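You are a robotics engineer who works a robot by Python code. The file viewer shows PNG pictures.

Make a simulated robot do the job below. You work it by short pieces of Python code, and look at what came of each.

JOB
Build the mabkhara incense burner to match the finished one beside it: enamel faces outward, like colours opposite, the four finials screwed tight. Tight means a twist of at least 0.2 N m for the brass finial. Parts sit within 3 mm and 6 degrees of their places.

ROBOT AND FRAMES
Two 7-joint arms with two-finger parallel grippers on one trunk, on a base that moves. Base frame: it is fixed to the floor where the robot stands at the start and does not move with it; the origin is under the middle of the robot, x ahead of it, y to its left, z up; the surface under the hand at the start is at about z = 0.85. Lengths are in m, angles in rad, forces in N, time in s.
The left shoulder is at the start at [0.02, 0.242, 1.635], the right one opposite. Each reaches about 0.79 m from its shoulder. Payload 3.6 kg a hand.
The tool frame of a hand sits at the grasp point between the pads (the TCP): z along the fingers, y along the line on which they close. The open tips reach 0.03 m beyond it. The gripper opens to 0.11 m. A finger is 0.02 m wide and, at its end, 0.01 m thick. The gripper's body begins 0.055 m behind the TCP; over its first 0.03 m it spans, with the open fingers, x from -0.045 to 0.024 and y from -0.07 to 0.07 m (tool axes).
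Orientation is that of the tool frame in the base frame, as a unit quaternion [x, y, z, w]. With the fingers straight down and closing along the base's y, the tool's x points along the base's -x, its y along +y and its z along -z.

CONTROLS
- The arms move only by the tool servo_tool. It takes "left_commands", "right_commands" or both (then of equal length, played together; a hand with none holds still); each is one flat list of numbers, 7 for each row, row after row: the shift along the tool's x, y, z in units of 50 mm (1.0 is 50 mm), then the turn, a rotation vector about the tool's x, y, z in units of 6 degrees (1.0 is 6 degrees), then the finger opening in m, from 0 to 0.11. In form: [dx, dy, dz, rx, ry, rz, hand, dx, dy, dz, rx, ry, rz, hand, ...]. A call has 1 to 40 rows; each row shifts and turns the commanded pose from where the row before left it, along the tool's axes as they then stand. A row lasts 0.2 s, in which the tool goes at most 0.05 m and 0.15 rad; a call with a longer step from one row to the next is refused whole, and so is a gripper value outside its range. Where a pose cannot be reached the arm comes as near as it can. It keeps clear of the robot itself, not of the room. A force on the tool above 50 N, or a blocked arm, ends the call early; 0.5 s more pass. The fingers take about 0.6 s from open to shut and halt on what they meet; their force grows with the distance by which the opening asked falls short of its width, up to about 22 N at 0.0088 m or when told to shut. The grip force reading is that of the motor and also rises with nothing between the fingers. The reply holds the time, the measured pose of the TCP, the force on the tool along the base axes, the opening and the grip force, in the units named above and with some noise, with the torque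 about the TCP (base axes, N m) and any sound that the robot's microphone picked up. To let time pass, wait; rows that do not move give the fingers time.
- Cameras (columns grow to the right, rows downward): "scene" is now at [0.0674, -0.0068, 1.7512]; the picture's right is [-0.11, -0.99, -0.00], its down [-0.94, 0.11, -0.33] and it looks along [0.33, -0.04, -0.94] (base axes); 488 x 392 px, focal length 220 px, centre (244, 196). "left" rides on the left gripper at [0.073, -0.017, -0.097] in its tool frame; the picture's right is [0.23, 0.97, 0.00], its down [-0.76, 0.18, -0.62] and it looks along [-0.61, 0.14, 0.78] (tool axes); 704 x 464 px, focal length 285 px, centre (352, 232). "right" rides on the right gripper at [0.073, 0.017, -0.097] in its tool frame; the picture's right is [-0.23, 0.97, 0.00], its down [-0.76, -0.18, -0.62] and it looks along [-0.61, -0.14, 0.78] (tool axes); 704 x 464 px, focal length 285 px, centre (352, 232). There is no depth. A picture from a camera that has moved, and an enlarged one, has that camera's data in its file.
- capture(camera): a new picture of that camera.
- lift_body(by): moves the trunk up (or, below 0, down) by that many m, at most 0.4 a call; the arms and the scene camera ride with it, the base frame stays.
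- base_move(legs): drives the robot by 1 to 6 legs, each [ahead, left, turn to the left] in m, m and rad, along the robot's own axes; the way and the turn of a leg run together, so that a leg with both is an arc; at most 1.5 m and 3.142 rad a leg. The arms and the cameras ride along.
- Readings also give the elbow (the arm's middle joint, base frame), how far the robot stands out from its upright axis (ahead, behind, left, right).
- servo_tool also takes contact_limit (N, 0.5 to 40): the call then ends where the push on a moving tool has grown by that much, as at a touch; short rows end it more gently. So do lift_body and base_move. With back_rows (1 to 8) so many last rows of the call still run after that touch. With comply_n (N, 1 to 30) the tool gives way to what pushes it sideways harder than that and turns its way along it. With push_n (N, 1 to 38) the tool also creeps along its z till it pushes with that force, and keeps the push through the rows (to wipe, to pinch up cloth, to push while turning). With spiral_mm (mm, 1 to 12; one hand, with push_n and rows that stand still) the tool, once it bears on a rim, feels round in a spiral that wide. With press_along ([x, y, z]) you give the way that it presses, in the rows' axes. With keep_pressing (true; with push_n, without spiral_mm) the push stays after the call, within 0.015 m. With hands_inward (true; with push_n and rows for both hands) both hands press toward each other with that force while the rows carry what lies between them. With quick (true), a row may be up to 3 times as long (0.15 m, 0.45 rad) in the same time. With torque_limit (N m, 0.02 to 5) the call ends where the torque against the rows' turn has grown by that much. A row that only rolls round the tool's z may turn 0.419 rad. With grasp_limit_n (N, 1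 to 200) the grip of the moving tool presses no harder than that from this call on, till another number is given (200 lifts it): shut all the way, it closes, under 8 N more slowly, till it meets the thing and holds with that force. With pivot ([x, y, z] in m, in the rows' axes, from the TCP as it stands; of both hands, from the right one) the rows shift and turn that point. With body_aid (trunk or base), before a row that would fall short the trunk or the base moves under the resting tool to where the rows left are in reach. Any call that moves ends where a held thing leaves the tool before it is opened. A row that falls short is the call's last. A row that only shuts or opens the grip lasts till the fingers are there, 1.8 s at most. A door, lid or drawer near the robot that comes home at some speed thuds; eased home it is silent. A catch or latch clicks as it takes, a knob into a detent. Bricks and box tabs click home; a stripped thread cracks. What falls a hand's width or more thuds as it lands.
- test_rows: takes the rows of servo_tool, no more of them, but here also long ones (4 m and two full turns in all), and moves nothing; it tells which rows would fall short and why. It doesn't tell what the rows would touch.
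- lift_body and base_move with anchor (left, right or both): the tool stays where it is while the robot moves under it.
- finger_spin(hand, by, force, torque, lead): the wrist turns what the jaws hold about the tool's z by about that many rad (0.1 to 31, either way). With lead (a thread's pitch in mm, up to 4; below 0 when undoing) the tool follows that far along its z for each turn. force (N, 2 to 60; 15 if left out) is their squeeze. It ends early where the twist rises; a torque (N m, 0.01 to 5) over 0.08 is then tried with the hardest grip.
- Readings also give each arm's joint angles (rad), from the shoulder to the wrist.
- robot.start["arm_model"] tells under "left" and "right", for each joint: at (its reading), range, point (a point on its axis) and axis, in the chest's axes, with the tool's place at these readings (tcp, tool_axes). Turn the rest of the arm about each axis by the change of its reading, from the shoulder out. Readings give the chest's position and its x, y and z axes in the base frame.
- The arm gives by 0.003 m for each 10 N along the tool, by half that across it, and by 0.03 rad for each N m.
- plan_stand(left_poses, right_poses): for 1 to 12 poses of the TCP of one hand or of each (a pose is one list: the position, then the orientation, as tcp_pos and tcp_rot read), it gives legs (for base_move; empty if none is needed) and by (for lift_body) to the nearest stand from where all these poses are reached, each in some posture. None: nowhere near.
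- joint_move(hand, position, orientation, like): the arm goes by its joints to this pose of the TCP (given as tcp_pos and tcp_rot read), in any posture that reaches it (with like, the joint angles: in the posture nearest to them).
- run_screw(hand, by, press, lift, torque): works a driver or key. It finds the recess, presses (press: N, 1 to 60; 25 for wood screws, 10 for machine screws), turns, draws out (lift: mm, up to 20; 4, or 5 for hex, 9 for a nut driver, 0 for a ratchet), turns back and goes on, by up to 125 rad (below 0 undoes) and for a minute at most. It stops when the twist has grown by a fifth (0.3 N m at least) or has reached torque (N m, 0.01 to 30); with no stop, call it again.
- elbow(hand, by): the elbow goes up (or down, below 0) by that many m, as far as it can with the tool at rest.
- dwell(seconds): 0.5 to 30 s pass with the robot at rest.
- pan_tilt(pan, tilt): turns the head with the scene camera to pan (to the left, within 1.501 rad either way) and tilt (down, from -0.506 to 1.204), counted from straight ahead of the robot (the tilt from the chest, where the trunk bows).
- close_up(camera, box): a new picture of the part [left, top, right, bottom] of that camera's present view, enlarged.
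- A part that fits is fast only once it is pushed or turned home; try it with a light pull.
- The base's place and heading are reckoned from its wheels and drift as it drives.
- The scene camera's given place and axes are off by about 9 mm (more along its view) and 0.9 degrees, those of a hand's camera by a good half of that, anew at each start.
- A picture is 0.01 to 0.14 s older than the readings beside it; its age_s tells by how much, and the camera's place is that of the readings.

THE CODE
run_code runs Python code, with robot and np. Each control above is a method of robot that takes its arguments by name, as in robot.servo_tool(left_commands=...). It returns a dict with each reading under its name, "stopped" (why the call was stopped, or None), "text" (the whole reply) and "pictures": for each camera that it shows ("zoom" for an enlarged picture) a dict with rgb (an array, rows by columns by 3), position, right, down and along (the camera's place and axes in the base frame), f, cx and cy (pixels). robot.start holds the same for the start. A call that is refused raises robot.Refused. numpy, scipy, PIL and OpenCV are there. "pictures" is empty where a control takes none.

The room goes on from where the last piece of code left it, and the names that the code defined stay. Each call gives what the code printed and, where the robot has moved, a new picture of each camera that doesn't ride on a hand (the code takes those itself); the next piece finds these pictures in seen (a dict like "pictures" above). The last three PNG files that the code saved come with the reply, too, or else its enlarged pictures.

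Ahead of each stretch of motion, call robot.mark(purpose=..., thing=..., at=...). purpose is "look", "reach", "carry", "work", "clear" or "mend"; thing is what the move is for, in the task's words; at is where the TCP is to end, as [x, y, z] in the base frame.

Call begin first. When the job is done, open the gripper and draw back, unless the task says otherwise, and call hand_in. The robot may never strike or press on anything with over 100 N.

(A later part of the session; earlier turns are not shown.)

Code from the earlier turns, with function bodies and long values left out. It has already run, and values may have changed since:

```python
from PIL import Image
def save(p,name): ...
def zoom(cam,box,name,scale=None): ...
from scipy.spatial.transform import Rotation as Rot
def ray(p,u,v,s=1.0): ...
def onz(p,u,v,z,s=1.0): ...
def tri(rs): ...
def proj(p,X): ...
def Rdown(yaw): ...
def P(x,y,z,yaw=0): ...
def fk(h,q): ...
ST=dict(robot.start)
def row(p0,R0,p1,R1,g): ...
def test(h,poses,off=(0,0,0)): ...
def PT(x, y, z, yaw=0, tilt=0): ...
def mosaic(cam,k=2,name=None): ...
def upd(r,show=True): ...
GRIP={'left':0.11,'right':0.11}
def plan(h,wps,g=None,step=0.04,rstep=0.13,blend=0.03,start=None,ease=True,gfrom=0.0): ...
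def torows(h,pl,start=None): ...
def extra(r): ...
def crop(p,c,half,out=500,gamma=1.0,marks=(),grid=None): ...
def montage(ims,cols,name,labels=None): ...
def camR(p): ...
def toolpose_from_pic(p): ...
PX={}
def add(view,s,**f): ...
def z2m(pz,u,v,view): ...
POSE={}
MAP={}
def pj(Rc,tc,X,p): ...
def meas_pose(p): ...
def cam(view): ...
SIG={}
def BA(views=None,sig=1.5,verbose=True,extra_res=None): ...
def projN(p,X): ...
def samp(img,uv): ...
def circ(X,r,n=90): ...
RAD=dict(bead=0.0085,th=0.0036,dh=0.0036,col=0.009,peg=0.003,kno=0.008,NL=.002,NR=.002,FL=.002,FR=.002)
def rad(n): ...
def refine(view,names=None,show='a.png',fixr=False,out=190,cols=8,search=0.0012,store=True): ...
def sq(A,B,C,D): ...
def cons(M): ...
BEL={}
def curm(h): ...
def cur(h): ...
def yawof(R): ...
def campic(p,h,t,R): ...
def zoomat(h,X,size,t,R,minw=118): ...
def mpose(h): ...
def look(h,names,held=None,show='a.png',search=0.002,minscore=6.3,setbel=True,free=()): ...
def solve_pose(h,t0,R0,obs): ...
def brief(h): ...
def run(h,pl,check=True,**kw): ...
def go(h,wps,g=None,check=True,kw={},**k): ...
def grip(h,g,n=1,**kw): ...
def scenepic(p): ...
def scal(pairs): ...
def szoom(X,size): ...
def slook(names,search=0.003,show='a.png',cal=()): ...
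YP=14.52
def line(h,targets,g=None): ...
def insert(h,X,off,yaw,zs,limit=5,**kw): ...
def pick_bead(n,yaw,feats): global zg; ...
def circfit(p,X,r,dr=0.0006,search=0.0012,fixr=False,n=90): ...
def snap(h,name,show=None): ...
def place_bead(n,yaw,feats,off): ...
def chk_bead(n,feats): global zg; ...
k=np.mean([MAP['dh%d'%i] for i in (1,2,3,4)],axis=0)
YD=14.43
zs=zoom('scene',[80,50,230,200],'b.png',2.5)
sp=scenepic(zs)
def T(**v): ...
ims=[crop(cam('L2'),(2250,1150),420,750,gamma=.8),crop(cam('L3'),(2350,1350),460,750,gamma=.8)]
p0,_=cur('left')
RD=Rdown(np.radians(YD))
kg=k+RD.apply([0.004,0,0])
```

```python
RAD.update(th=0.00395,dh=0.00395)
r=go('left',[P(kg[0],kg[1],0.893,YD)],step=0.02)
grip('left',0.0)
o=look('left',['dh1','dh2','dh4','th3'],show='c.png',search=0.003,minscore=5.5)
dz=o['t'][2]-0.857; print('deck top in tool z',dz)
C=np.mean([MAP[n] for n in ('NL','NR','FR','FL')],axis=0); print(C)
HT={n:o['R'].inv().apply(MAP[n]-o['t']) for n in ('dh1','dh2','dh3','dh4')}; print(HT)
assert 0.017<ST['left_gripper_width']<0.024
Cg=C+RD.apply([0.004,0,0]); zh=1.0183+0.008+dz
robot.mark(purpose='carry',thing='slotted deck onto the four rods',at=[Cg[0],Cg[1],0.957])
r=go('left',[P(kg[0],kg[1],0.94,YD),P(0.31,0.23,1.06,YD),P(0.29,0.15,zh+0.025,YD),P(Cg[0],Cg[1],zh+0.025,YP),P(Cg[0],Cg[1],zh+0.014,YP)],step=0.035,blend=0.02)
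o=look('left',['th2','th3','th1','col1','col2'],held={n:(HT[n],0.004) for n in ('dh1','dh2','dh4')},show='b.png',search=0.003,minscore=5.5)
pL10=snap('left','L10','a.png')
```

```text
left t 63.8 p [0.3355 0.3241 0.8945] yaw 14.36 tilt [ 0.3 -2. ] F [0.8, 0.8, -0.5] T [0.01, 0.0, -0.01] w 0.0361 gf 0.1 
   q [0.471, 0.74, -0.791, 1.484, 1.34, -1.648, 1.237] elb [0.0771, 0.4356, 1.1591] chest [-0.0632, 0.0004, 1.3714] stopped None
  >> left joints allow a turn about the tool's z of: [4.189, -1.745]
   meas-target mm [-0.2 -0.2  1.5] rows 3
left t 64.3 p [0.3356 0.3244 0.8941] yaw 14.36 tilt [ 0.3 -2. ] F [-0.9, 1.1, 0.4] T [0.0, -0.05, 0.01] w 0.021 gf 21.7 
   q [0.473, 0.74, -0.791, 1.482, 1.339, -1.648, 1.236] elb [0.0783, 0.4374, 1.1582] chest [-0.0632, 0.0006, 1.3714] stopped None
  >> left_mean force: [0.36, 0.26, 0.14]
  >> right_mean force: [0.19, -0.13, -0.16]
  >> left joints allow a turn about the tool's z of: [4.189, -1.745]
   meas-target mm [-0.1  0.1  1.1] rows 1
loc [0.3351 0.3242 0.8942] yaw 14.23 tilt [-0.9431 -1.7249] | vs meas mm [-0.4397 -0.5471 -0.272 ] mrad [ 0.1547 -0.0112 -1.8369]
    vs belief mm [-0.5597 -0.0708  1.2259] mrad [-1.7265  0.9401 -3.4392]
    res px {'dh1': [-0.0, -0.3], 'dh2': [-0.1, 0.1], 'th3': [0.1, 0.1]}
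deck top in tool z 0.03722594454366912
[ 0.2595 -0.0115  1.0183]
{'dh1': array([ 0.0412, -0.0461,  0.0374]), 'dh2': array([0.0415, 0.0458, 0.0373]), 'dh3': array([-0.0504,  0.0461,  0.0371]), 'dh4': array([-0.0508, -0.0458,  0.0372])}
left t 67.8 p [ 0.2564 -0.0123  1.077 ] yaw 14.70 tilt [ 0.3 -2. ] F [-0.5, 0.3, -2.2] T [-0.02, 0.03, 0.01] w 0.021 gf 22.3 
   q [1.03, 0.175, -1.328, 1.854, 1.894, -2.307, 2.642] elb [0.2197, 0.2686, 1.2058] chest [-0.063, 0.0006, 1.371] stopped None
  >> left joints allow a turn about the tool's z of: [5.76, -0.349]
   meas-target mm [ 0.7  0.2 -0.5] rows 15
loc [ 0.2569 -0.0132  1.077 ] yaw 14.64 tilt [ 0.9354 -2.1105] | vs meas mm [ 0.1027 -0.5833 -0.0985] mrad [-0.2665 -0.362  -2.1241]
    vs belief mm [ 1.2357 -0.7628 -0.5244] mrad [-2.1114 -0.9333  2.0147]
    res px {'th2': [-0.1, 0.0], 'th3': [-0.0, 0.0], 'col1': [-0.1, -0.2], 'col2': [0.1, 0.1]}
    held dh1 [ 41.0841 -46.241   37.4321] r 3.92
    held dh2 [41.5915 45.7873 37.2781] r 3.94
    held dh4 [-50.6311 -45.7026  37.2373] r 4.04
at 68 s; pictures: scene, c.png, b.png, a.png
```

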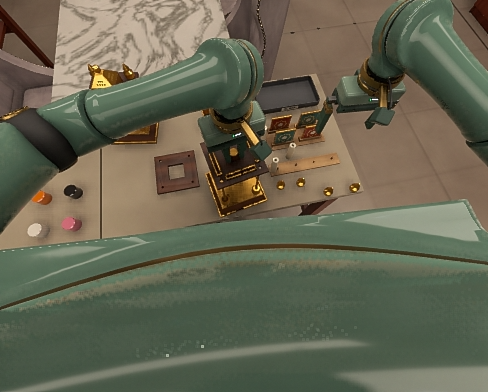

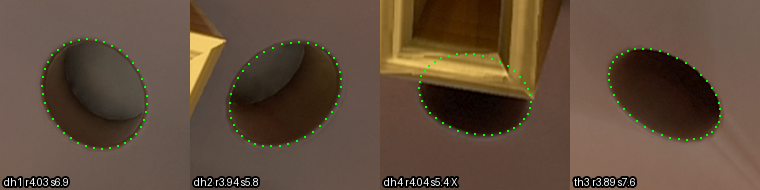

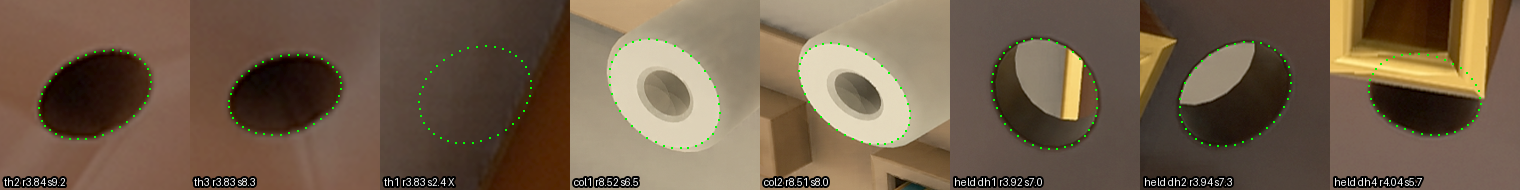

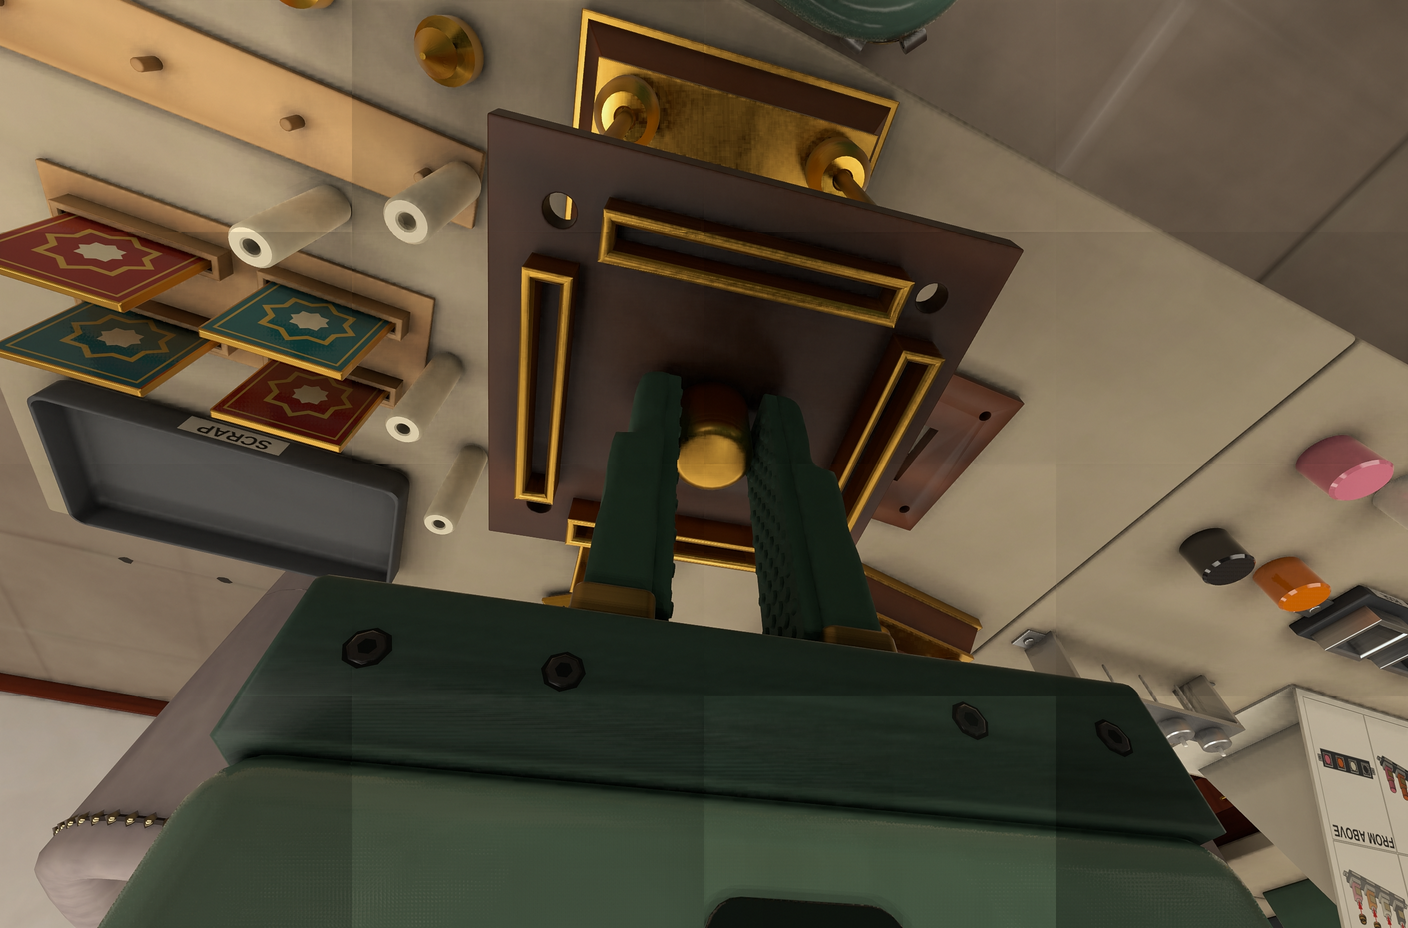

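```python
def fitpose(Ht,W):
    """tool xy + yaw so that tool points Ht land on world points W"""
    F=Rdown(0); A=np.array([F.apply(h)[:2] for h in Ht]); B=np.array([w[:2] for w in W])
    a=A-A.mean(0); b=B-B.mean(0); th=np.arctan2((a[:,0]*b[:,1]-a[:,1]*b[:,0]).sum(),(a*b).sum())
    Q=np.array([[np.cos(th),-np.sin(th)],[np.sin(th),np.cos(th)]]); t=B.mean(0)-Q@A.mean(0)
    return t,np.degrees(th),(A@Q.T+t-B)*1000
Hd=o['held']; pr=[('dh1','NR'),('dh2','NL'),('dh4','FR')]
txy,yw,e=fitpose([Hd[a] for a,b in pr],[MAP[b] for a,b in pr]); print(txy,yw,e)
Rt=Rdown(np.radians(yw))
r=run('left',line('left',[([txy[0],txy[1],zh+0.003],Rt)]*2))
o=look('left',['th2','th3','col1','col2'],held={n:(HT[n],0.00395) for n in ('dh1','dh2','dh4')},show='b.png',search=0.003,minscore=5.5)
for a,b in pr: print(a,b,(o['t']+o['R'].apply(o['held'][a])-MAP[b])*1000)
zs=zoom('scene',[195,130,285,220],'a.png',2.5)
```

```text
[ 0.2551 -0.0126] 14.244986906562522 [[ 0.1367  0.0234]
 [ 0.0883 -0.0424]
 [-0.225   0.019 ]]
left t 68.3 p [ 0.2566 -0.0126  1.0662] yaw 14.36 tilt [-1.   7.9] F [0.2, -0.1, -1.9] T [0.04, 0.01, -0.03] w 0.021 gf 21.6 
   q [1.007, 0.173, -1.337, 1.843, 1.859, -2.299, 2.618] elb [0.2158, 0.2665, 1.1996] chest [-0.063, 0.0004, 1.371] stopped None
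  >> left joints allow a turn about the tool's z of: [5.76, -0.349]
   meas-target mm [ 1.5  0.  -0.3] rows 2
loc [ 0.2559 -0.0127  1.0668] yaw 14.18 tilt [-0.5029  7.7452] | vs meas mm [-0.6215  0.2263  0.9227] mrad [-0.4234 -0.7225 -1.5674]
    vs belief mm [ 0.7496 -0.061   0.2437] mrad [ 7.745   0.5071 -1.0678]
    res px {'th2': [0.1, -0.0], 'th3': [0.0, 0.1], 'col1': [0.4, -0.2], 'col2': [-0.4, 0.2]}
    held dh1 [ 41.0909 -46.2403  37.4321] r 3.92
    held dh2 [41.5807 45.7784 37.2781] r 3.94
    held dh4 [-50.9372 -45.6763  37.2373] r 3.91
dh1 NR [ 0.802   0.2833 10.6205]
dh2 NL [ 0.8683  0.2334 11.473 ]
dh4 FR [ 0.7621  0.2836 10.9618]
at 68 s; pictures: scene, b.png, a.png
```

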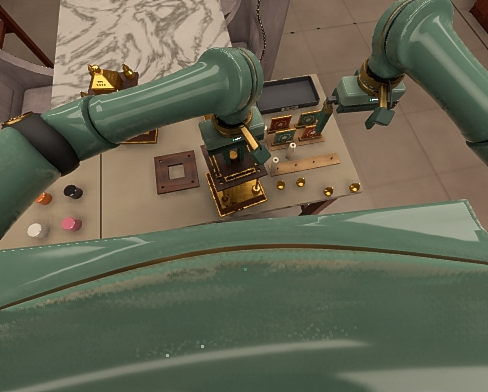

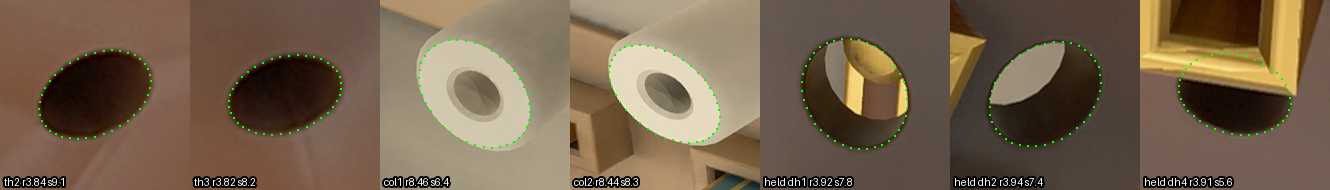

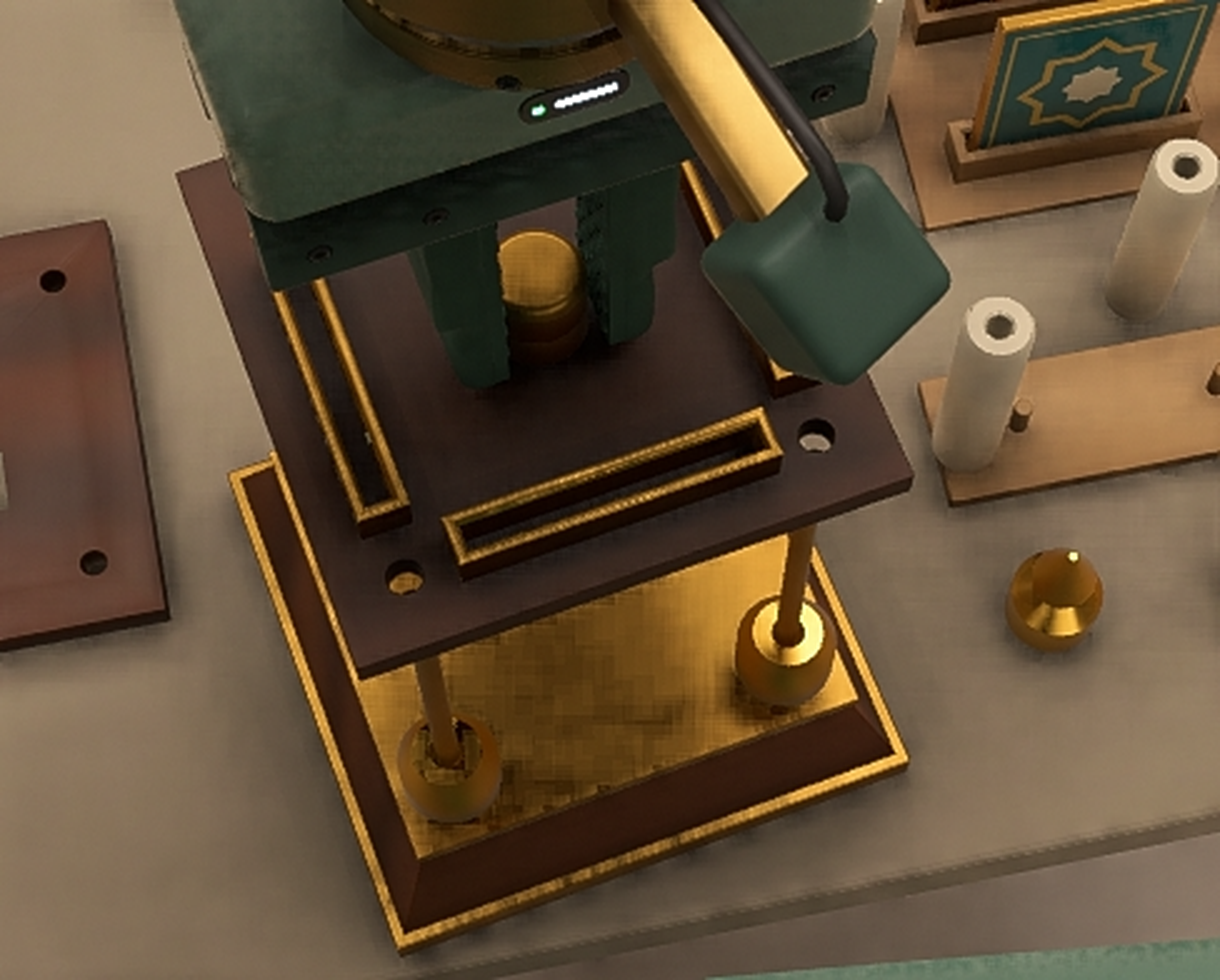

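```python
zsq=[1.065,1.063,1.061,1.059,1.055,1.045,1.02,0.99,0.966,0.964,0.962,0.960,0.958,0.956,0.954]
r=run('left',line('left',[([txy[0],txy[1],z],Rt) for z in zsq]),contact_limit=7)
o=look('left',['th2','th3','th1','col1','col2','NL','NR'],held={n:(HT[n],0.00395) for n in ('dh1','dh2')},show='b.png',search=0.003,minscore=5.5)
zs=zoom('scene',[195,130,285,220],'a.png',2.5)
```

```text
left t 74.3 p [ 0.2555 -0.0131  0.9606] yaw 14.36 tilt [-1.7 -2.2] F [-1.0, -0.4, -3.0] T [0.01, -0.01, 0.01] w 0.021 gf 21.9 
   q [0.737, 0.154, -1.302, 1.651, 1.429, -2.084, 2.278] elb [0.162, 0.2612, 1.138] chest [-0.0632, 0.0004, 1.371] stopped stopped in row 14 (left hand): the force on the tool changed by as much as was asked; the commanded pose now lies on the row's line, as far along as the tool got
  >> left joints allow a turn about the tool's z of: [5.236, -0.698]
  >> stopped in row 14 (left hand): the force on the tool changed by as much as was asked; the commanded pose now lies on the row's line, as far along as the tool got
   meas-target mm [ 0.4 -0.5  6.6] rows 15
loc [ 0.2553 -0.013   0.9601] yaw 14.14 tilt [ 0.1904 -1.0478] | vs meas mm [ 0.2335  0.3413 -0.7353] mrad [ 1.3096 -2.1179 -2.6494]
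    res px {'th2': [0.3, 0.0], 'th3': [0.1, -0.1], 'th1': [0.1, -0.0], 'col1': [-0.5, 0.5], 'NL': [-0.2, 0.4], 'NR': [0.2, -0.5]}
    held dh1 [ 41.1145 -46.3959  37.4321] r 3.95
    held dh2 [41.6759 45.7771 37.2781] r 3.98
at 74 s; pictures: scene, b.png, a.png
```

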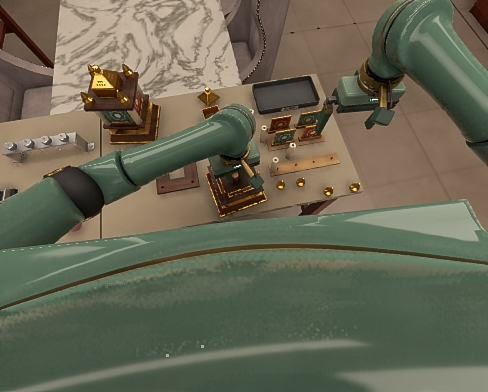

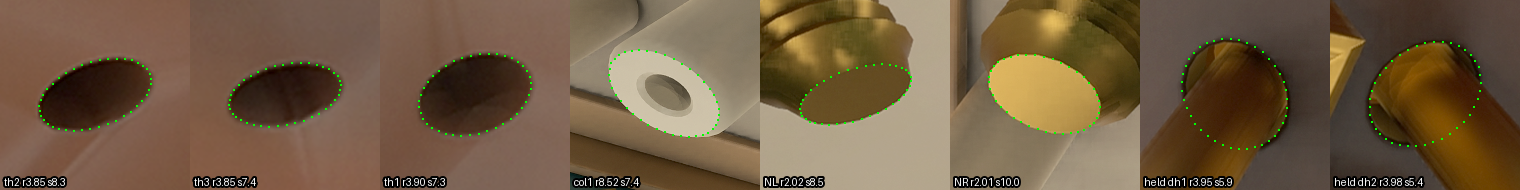

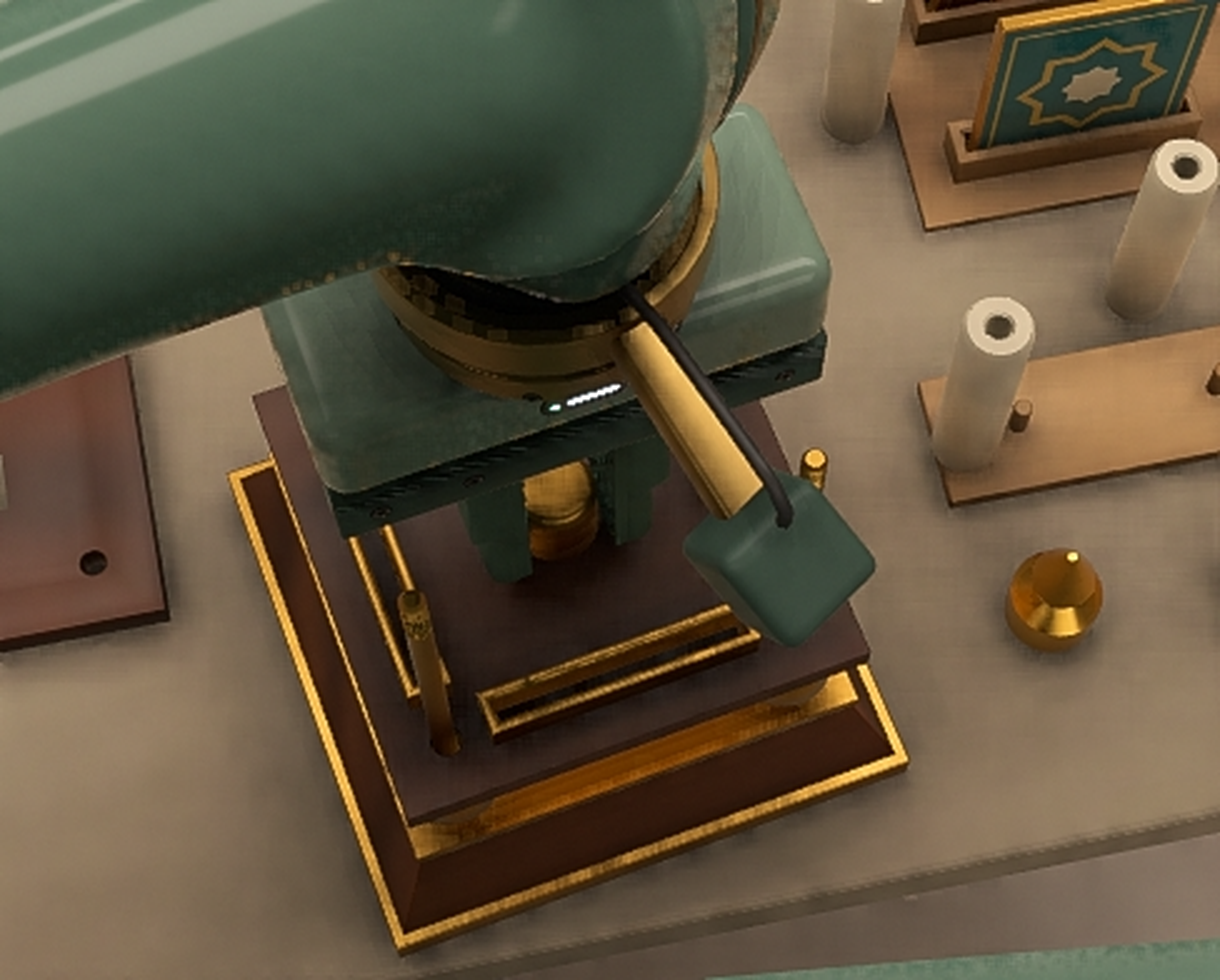

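```python
def run2(pl,pr,check=True,delay=(0,0),**kw):
    pls={'left':[(*cur('left'),GRIP['left'])]*delay[0]+pl,'right':[(*cur('right'),GRIP['right'])]*delay[1]+pr}
    n=max(len(v) for v in pls.values()); assert n<=40
    cmd={}
    for h in pls:
        pls[h]=pls[h]+[pls[h][-1]]*(n-len(pls[h])); cmd[h+'_commands']=torows(h,pls[h])
    if check:
        t=robot.test_rows(**cmd)['text']
        if 'every row is in reach' not in t: raise RuntimeError('NOT MOVED '+t)
    r=upd(robot.servo_tool(**cmd,**kw),False); extra(r)
    for h in pls:
        GRIP[h]=pls[h][-1][2]; brief(h); d=curm(h)[0]-pls[h][-1][0]; print('   meas-target mm',np.round(d*1000,1))
        BEL[h]=(pls[h][-1][0],pls[h][-1][1]) if (np.linalg.norm(d)<0.003 and not r['stopped']) else None
    return r
robot.mark(purpose='clear',thing='slotted deck',at=[0.327,0.22,1.03])
grip('left',0.036)
p0,_=cur('left'); c=MAP['col1']
pl=plan('left',[P(p0[0],p0[1],1.068,YP),P(0.29,0.12,1.068,10),P(0.327,0.225,1.03,5.3)],g=0.062,gfrom=0.5,blend=0.02)
pr=plan('right',[P(c[0],-0.19,1.06,70),P(c[0],c[1],1.03,YP+90),P(c[0],c[1],0.985,YP+90)],g=0.04,blend=0.02)
robot.mark(purpose='reach',thing='first column',at=[c[0],c[1],0.937])
r=run2(pl,pr)
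o=look('right',['col1','col2','NR','FR','NL','FL'],show='b.png',search=0.004,minscore=5.5)
snap('right','R4','a.png')
zs=zoom('scene',[195,130,285,220],'c.png',2.5)
```

```text
left t 74.9 p [ 0.2551 -0.0135  0.961 ] yaw 14.36 tilt [-1.7 -2.2] F [-0.2, -1.0, -0.3] T [0.03, 0.0, -0.02] w 0.0358 gf 0.1 
   q [0.737, 0.154, -1.302, 1.653, 1.431, -2.086, 2.279] elb [0.162, 0.2612, 1.138] chest [-0.0631, 0.0003, 1.371] stopped None
  >> left_mean force: [0.08, -0.2, -0.5]
  >> right_mean force: [-0.27, 0.08, 0.02]
  >> left joints allow a turn about the tool's z of: [5.236, -0.698]
   meas-target mm [-0.2 -0.5  0.9] rows 1
  >> left joints allow a turn about the tool's z of: [4.887, -1.222]
  >> right joints allow a turn about the tool's z of: [3.316, -2.967]
left t 78.8 p [0.3242 0.2271 1.0301] yaw 5.73 tilt [-5.9 -2.3] F [0.3, -0.2, -0.5] T [0.03, 0.03, -0.04] w 0.0617 gf 0.1 
   q [0.695, 0.724, -0.88, 1.89, 1.726, -2.175, 1.737] elb [0.1235, 0.4291, 1.1862] chest [-0.0631, 0.0005, 1.371] stopped None
   meas-target mm [-2.8  2.1  0.1]
right t 78.8 p [ 0.3019 -0.1322  0.9868] yaw 104.54 tilt [-5.6 -0.7] F [-0.5, 0.2, 0.1] T [0.01, 0.0, 0.01] w 0.04 gf 0.1 
   q [0.525, 0.403, -0.827, 1.829, 1.525, -2.346, -0.052] elb [0.112, -0.3446, 1.1227] chest [-0.0631, 0.0005, 1.371] stopped None
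   meas-target mm [0.9 1.  1.8]
loc [ 0.3026 -0.1331  0.9861] yaw 104.54 tilt [-5.6964 -0.9289] | vs meas mm [-0.0552 -0.4468 -0.0292] mrad [-0.1673  0.0329 -0.5772]
    vs belief mm [1.5533 0.0836 1.1467] mrad [-0.9279  5.6966  0.3445]
    res px {'col2': [0.0, -0.0]}
at 79 s; pictures: scene, b.png, a.png, c.png
```

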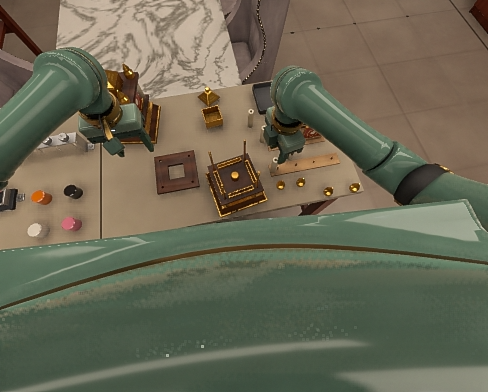

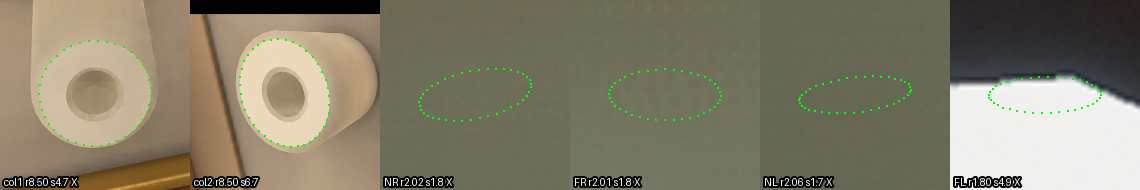

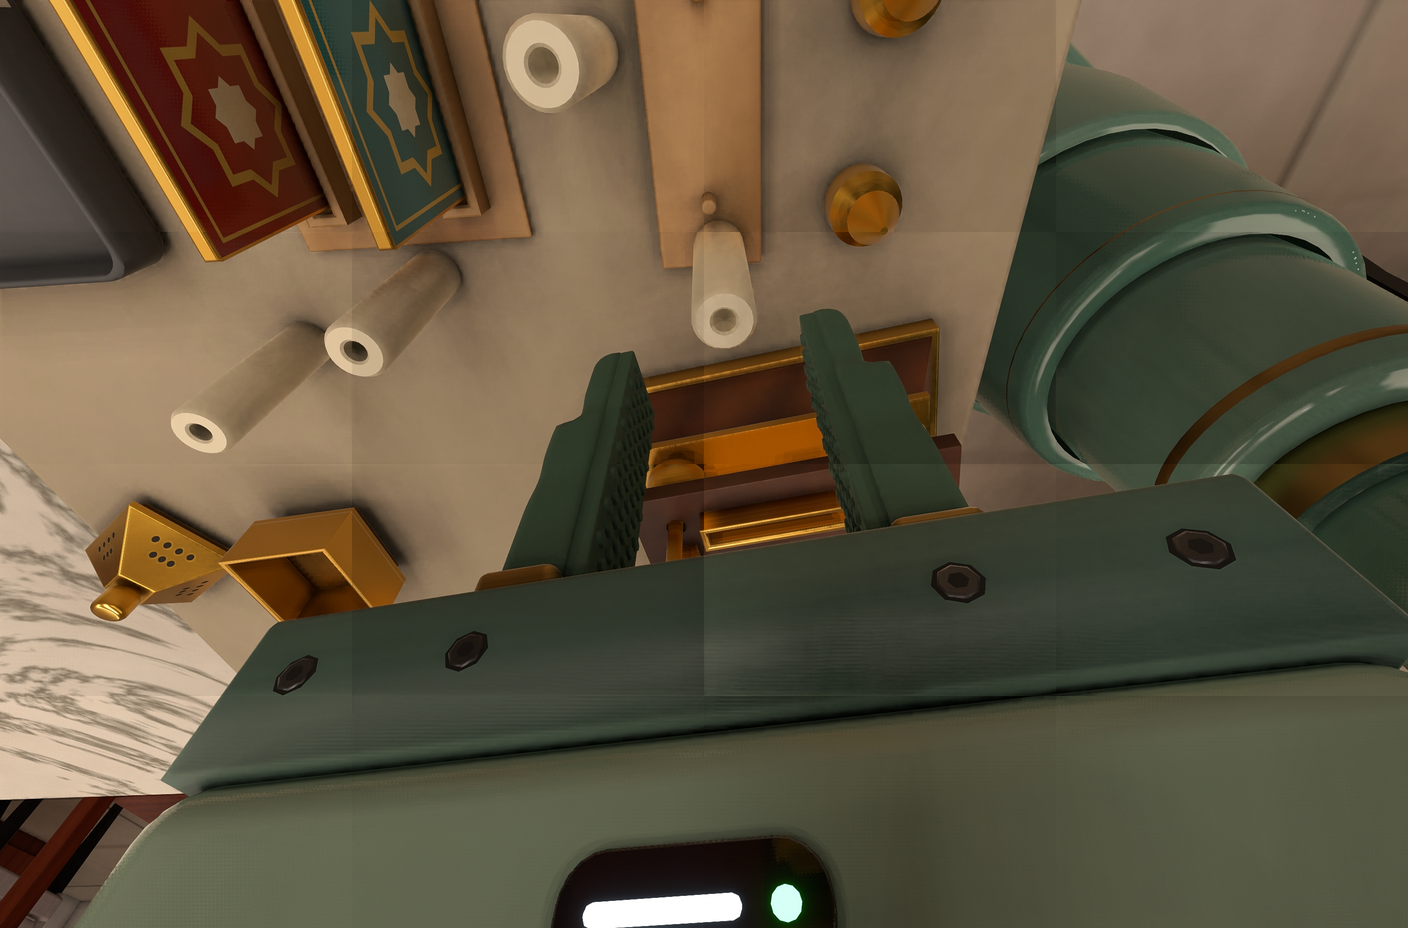

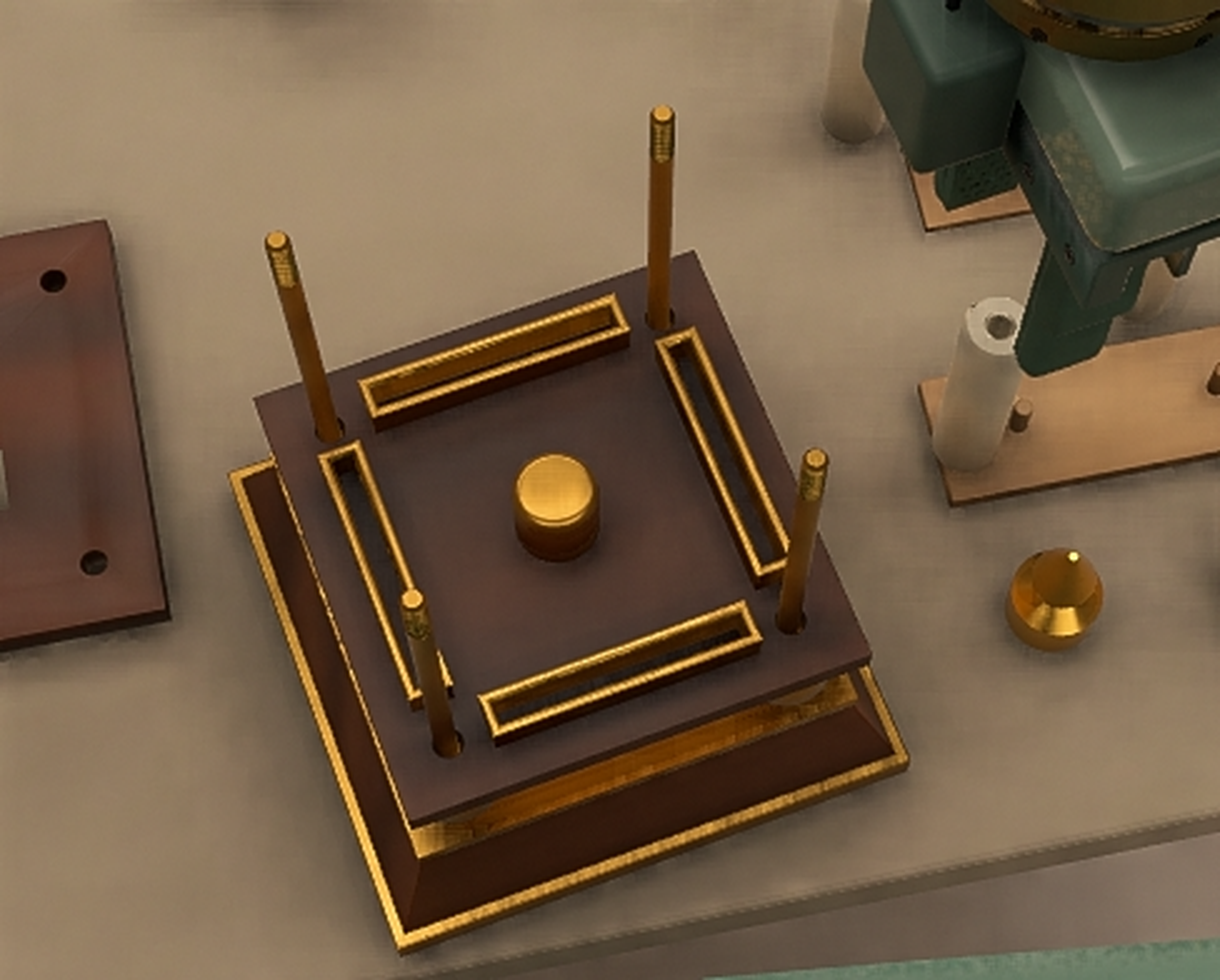

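```python
MAP['col3']=onz(cam('R4'),354,349,0.921,0.5); MAP['col4']=onz(cam('R4'),199,432,0.921,0.5); print(MAP['col3'],MAP['col4'],onz(cam('L10'),402,428,0.921,0.5),onz(cam('L10'),438,523,0.921,0.5))
VIS={'L6':['NL','FL','FR','bead4','col2','col3','col4'],'L7':['NL','NR','th1','th3','th4','bead4','col1','col2','col3'],'L8':['NR','FL','th4','col1','col2','col4'],'L10':['th2','th3','col1','col2','col3','col4'],'R4':['col1','col2','col3','col4'],'L9':['dh1','dh2','th3']}
I,Lb=[],[]
for v,ns in VIS.items():
    a,b=refine(v,ns,show=None,search=0.003,fixr=True); I+=a;Lb+=b
montage(I,8,'a.png',Lb)
```

```text
[ 0.4171 -0.118   0.921 ] [ 0.4823 -0.0845  0.921 ] [ 0.4159 -0.1175  0.921 ] [ 0.4801 -0.0849  0.921 ]
at 79 s; pictures: a.png
```

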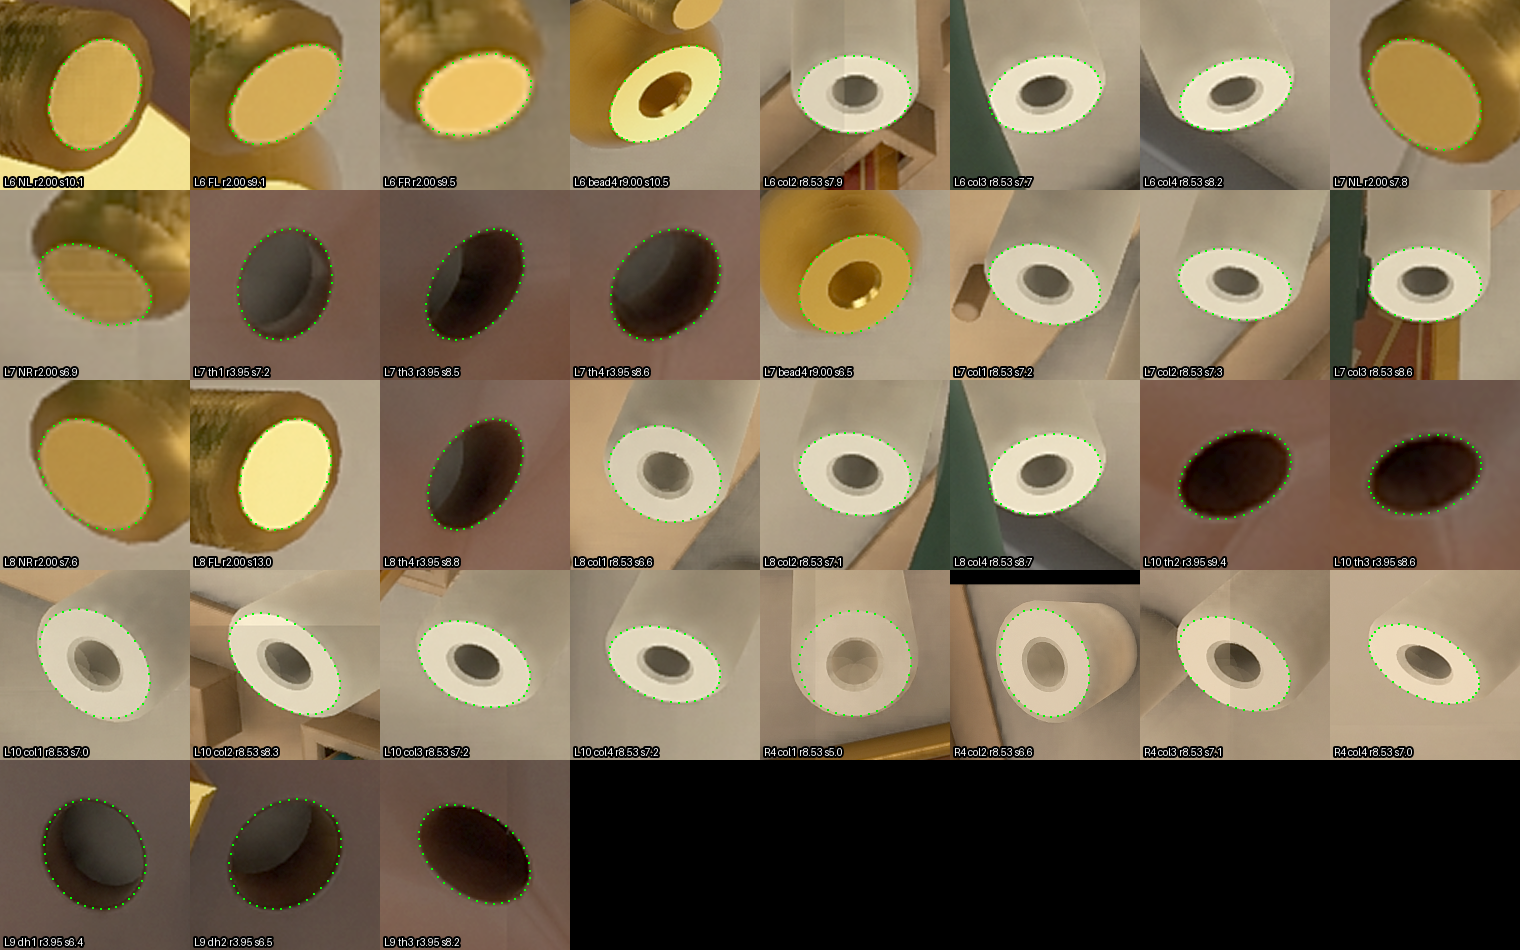

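```python
for v in PX:
    for n in list(PX[v]):
        if n.startswith('fin'): SIG[(v,n)]=6
MAPb1=MAP['bead1'].copy(); MAP['bead1']=np.array([0.2022,0.1519,0.8749])
old={n:MAP[n].copy() for n in MAP}
det=BA(sig=0.4,extra_res=cons)
for n in sorted(MAP): print(n,MAP[n],np.round((MAP[n]-old[n])*1000,1))
BEL['right']=(POSE['R4'][0],Rot.from_matrix(POSE['R4'][1])); print(BEL['right'][0],yawof(BEL['right'][1]))
```

```text
mount L rot(mrad),t(mm) [-6.8304  1.5171 -2.2293 10.1869 -6.5076 -2.4352] 
mount R [ 0.5357 11.0898 -3.3836 -3.9692 -5.5456 -2.2495] 
grip [-0.2987  0.8933  0.1552 -0.9686 -5.7138  0.3165  1.1462] drift [ 0.7532  0.6142 -0.2982]
grip res rms 0.6665126917224452
L0 pose corr [-0.4 -0.2 -0.7 -0.2 -0.1 -0.4] rms 0.42 {'fin1': [-2.0, -1.2]}
L1 pose corr [-0.8 -0.6 -0.9  0.1  0.1 -0.2] rms 0.46 {'fin1': [2.1, 1.7]}
L2 pose corr [-0.7  3.9  9.1  0.7  0.5  0. ] rms 0.68 {'fin3': [0.8, 0.9], 'fin4': [2.9, 2.4]}
L3 pose corr [ 0.5 -0.7 -1.3  0.3  0.3  0.7] rms 0.30 {'fin3': [-0.7, -0.7]}
R3 pose corr [ 0.3 -1.  -0.8  0.6 -0.   0.3] rms 0.68 {'fin4': [-0.7, -1.7]}
R0 pose corr [ 0.6 -0.  -0.1  0.2  0.1  0.1] rms 0.19 {}
R1 pose corr [ 0.1  1.4 -1.4 -0.6  0.   0.1] rms 0.12 {}
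L6 pose corr [-2.9 -2.1 -1.  -0.7 -0.   0.4] rms 0.10 {}
L7 pose corr [-2.9 -2.5 -2.8 -0.5 -0.3  0. ] rms 0.10 {}
L8 pose corr [ 5.   1.5 -0.   0.   0.2 -0.6] rms 0.12 {}
L10 pose corr [-0.4 -0.4 -1.1  0.3 -0.4 -0.1] rms 0.05 {}
R4 pose corr [-0.6  1.   1.5  0.1 -0.1 -0.6] rms 0.07 {}
L9 pose corr [ 0.8  1.  -0.4 -0.4 -0.2  0.2] rms 0.14 {}
FL [0.2927 0.0448 1.0187] [0.1 0.2 0.4]
FR [ 0.3158 -0.0443  1.0187] [0.1 0.2 0.4]
NL [0.2036 0.0217 1.0186] [0.1 0.1 0.3]
NR [ 0.2267 -0.0674  1.0187] [0.1 0.2 0.3]
bead1 [0.2023 0.1522 0.8751] [0.1 0.3 0.2]
bead2 [0.1775 0.2352 0.8751] [0.1 0.3 0.2]
bead3 [0.1827 0.298  0.8752] [0.1 0.3 0.2]
bead4 [0.4278 0.0828 0.8752] [0.2 0.3 0.3]
col1 [ 0.3012 -0.1329  0.9274] [0.1 0.2 0.3]
col2 [ 0.347  -0.1929  0.9214] [0.1 0.2 0.3]
col3 [ 0.4168 -0.1168  0.9214] [-0.3  1.2  0.4]
col4 [ 0.4815 -0.084   0.9214] [-0.8  0.5  0.4]
dh1 [0.3067 0.2697 0.8571] [0.2 0.4 0.1]
dh2 [0.2837 0.3587 0.8571] [0.2 0.4 0.2]
dh3 [0.3728 0.3817 0.8571] [0.2 0.4 0.2]
dh4 [0.3958 0.2926 0.8572] [0.2 0.4 0.2]
fin1 [ 0.2482 -0.1495  0.8929] [0.1 0.3 0.4]
fin2 [ 0.2501 -0.2132  0.8911] [0.1 0.2 0.4]
fin3 [ 0.2101 -0.2831  0.896 ] [0.  0.6 0.6]
fin4 [ 0.2151 -0.3739  0.8909] [0.2 0.3 0.3]
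knob [0.3395 0.3259 0.8777] [0.2 0.3 0.3]
th1 [0.2897 0.1191 0.859 ] [0.1 0.3 0.3]
th2 [0.2812 0.2108 0.8591] [0.1 0.3 0.3]
th3 [0.3728 0.2193 0.8591] [0.2 0.3 0.3]
th4 [0.3814 0.1277 0.8591] [0.2 0.2 0.3]
[ 0.3028 -0.1328  0.9856] 104.6590323172782
at 79 s; pictures: none, as the robot has not moved
```

```python
CL=0.072
def pick_col(n,yaw,feats):
    global ct
    c=MAP[n]
    go('right',[P(c[0],c[1],c[2]+0.010,yaw)],step=0.025)
    o=look('right',feats,free=[n],show='c.png',search=0.004,minscore=4.3)
    assert n in o['free'],'column not seen'
    d=o['R'].inv().apply(o['free'][n]-o['t']); print('col in tool',d*1000); assert abs(d[0])<0.0035 and abs(d[1])<0.004
    grip('right',0.0); assert 0.016<ST['right_gripper_width']<0.022
    ax=o['R'].inv().apply([0,0,-1]); ct=dict(top=np.array([d[0],0,d[2]]),ax=np.array([ax[0],0,1])); print(ct)
    return o
def carry_col(rod,yaw,via,feats,yaw0):
    X=MAP[rod]; p0,_=cur('right'); zh=X[2]+CL+ct['top'][2]; Xh=X-Rdown(np.radians(yaw)).apply([ct['top'][0],0,0])
    robot.mark(purpose='carry',thing='column onto the %s rod'%dict(NL='near left',NR='near right',FL='far left',FR='far right')[rod],at=[X[0],X[1],1.005])
    go('right',[P(p0[0],p0[1],1.02,yaw0)]+via+[P(Xh[0],Xh[1],zh+0.022,yaw),P(Xh[0],Xh[1],zh+0.013,yaw)],step=0.04,blend=0.02)
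    return look('right',feats,held={'col':(ct['top'],0.00853)},show='b.png',search=0.003,minscore=5.5)
o=pick_col('col1',YP+90,['col2','col3','col4'])
o=carry_col('NL',YP+90,[P(0.298,-0.125,1.122,YP+90)],['NR','FL','FR','th1','th4','th2','th3'],YP+90)
Image.fromarray(o['pic']['rgb']).save('a.png')
```

```text
right t 79.9 p [ 0.2999 -0.1312  0.9367] yaw 104.54 tilt [ 3.2 -2.4] F [-0.7, 0.4, -0.2] T [0.0, 0.03, 0.01] w 0.04 gf 0.0 
   q [0.45, 0.377, -0.834, 1.724, 1.297, -2.138, -0.246] elb [0.0959, -0.3358, 1.1095] chest [-0.0632, 0.0006, 1.371] stopped None
  >> right joints allow a turn about the tool's z of: [2.967, -2.793]
   meas-target mm [-1.3  1.7 -0.7] rows 3
loc [ 0.2999 -0.1318  0.9366] yaw 104.58 tilt [ 3.1797 -2.6284] | vs meas mm [ 0.1577  0.4455 -0.0201] mrad [ 0.2114  0.1287 -0.8566]
    vs belief mm [-1.2416  1.1256 -0.7609] mrad [-2.63   -3.1784  0.9885]
    res px {'col2': [0.1, 0.1], 'col3': [-0.5, -0.2], 'col4': [0.2, 0.2]}
    col1 [ 0.3009 -0.1328  0.9274] moved mm [-0.2286  0.1641  0.    ]
col in tool [ 1.1545 -0.716   9.2447]
right t 80.4 p [ 0.2997 -0.1311  0.9365] yaw 104.54 tilt [ 3.2 -2.4] F [-0.3, -0.4, -0.7] T [0.01, 0.0, 0.02] w 0.0182 gf 22.6 
   q [0.449, 0.379, -0.834, 1.726, 1.295, -2.136, -0.246] elb [0.0959, -0.3358, 1.1095] chest [-0.0631, 0.0006, 1.371] stopped None
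  >> left_mean force: [-0.06, 0.07, 0.22]
  >> right_mean force: [0.16, -0.17, 0.27]
  >> right joints allow a turn about the tool's z of: [2.967, -2.793]
   meas-target mm [-0.2  0.7 -0.1] rows 1
{'top': array([0.0012, 0.    , 0.0092]), 'ax': array([-0.0033,  0.    ,  1.    ])}
right t 83.0 p [0.2043 0.0208 1.1135] yaw 104.38 tilt [1.2 1.6] F [-0.5, 0.4, 0.1] T [0.01, -0.03, 0.01] w 0.0182 gf 21.9 
   q [1.105, 0.141, -1.379, 2.026, 2.061, -2.388, 0.85] elb [0.2332, -0.2555, 1.229] chest [-0.063, -0.0012, 1.373] stopped None
  >> right joints allow a turn about the tool's z of: [2.443, -4.014]
   meas-target mm [ 1.  -2.   0.6] rows 11
loc [0.2048 0.0221 1.1136] yaw 104.52 tilt [1.6663 3.8066] | vs meas mm [1.2344 0.8797 0.0644] mrad [ 0.269  -0.6275  1.0301]
    vs belief mm [ 1.5521 -0.7724  0.6955] mrad [ 3.8066 -1.6664  0.0171]
    res px {'FL': [-0.1, -0.1], 'FR': [-0.0, 0.1], 'th1': [-0.0, 0.2], 'th4': [0.0, -0.1], 'th3': [0.0, -0.1]}
    held col [0.967  0.0789 9.2447] r 8.52
at 83 s; pictures: scene, c.png, b.png, a.png
```

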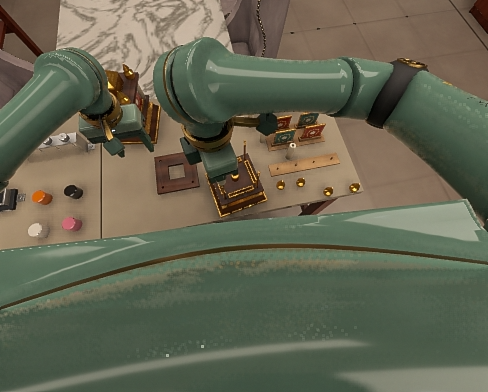

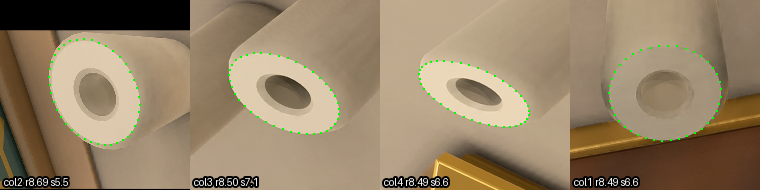

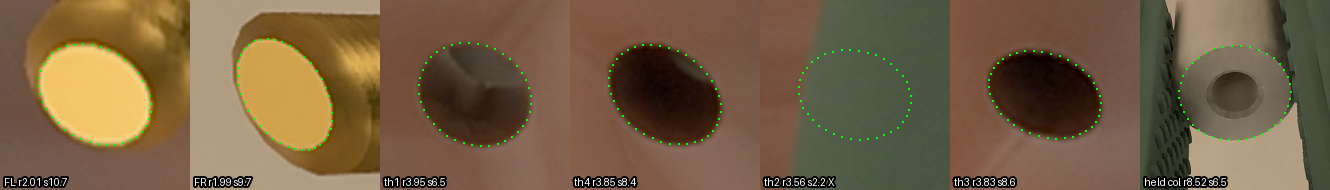

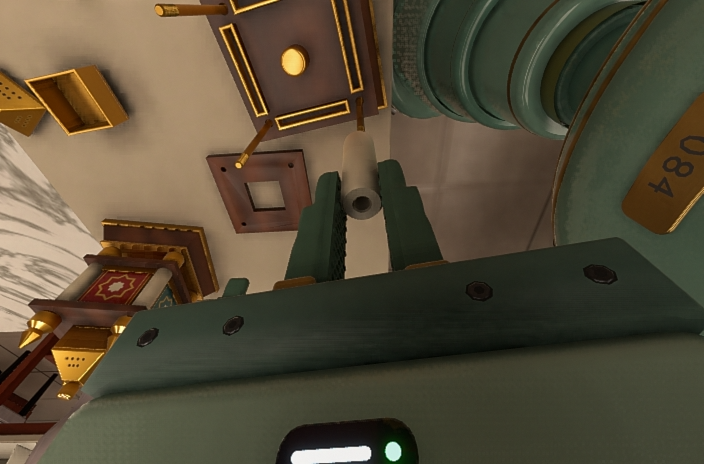

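```python
def overlay(p,curves,name=None,c=None,half=None,out=600,gamma=.8):
    M=[projN(p,np.array(cv)) for cv in curves]; A=np.vstack([np.atleast_2d(m) for m in M])
    if c is None: c=(A.max(0)+A.min(0))/2
    if half is None: half=(A.max(0)-A.min(0)).max()*0.7+8
    im=crop(p,c,half,out,gamma=gamma,marks=M)
    if name: im.save(name)
    return im
def colcheck(o,rod):
    top=o['held']['col']; bot=top+ct['ax']*CL; B=o['t']+o['R'].apply(bot); print('bottom - rod',(B-MAP[rod])*1000)
    p=campic(zoomat('right',B,0.02,o['t'],o['R']),'right',o['t'],o['R'])
    cv=[circ(B+[0,0,0.001],0.0095,50),circ(B,0.0085,50),circ(MAP[rod]-[0,0,0.015],0.003,20),circ(MAP[rod]-[0,0,0.03],0.003,20)]
    a=overlay(p,cv)
    sp=scenepic(szoom(B,0.03)); b=overlay(sp,cv+[circ(MAP[rod],0.002,12)])
    montage([a,b],2,'a.png'); return bot
bot=colcheck(o,'NL')
```

```text
bottom - rod [ 1.5038 -0.0682 13.6936]
at 83 s; pictures: a.png
```

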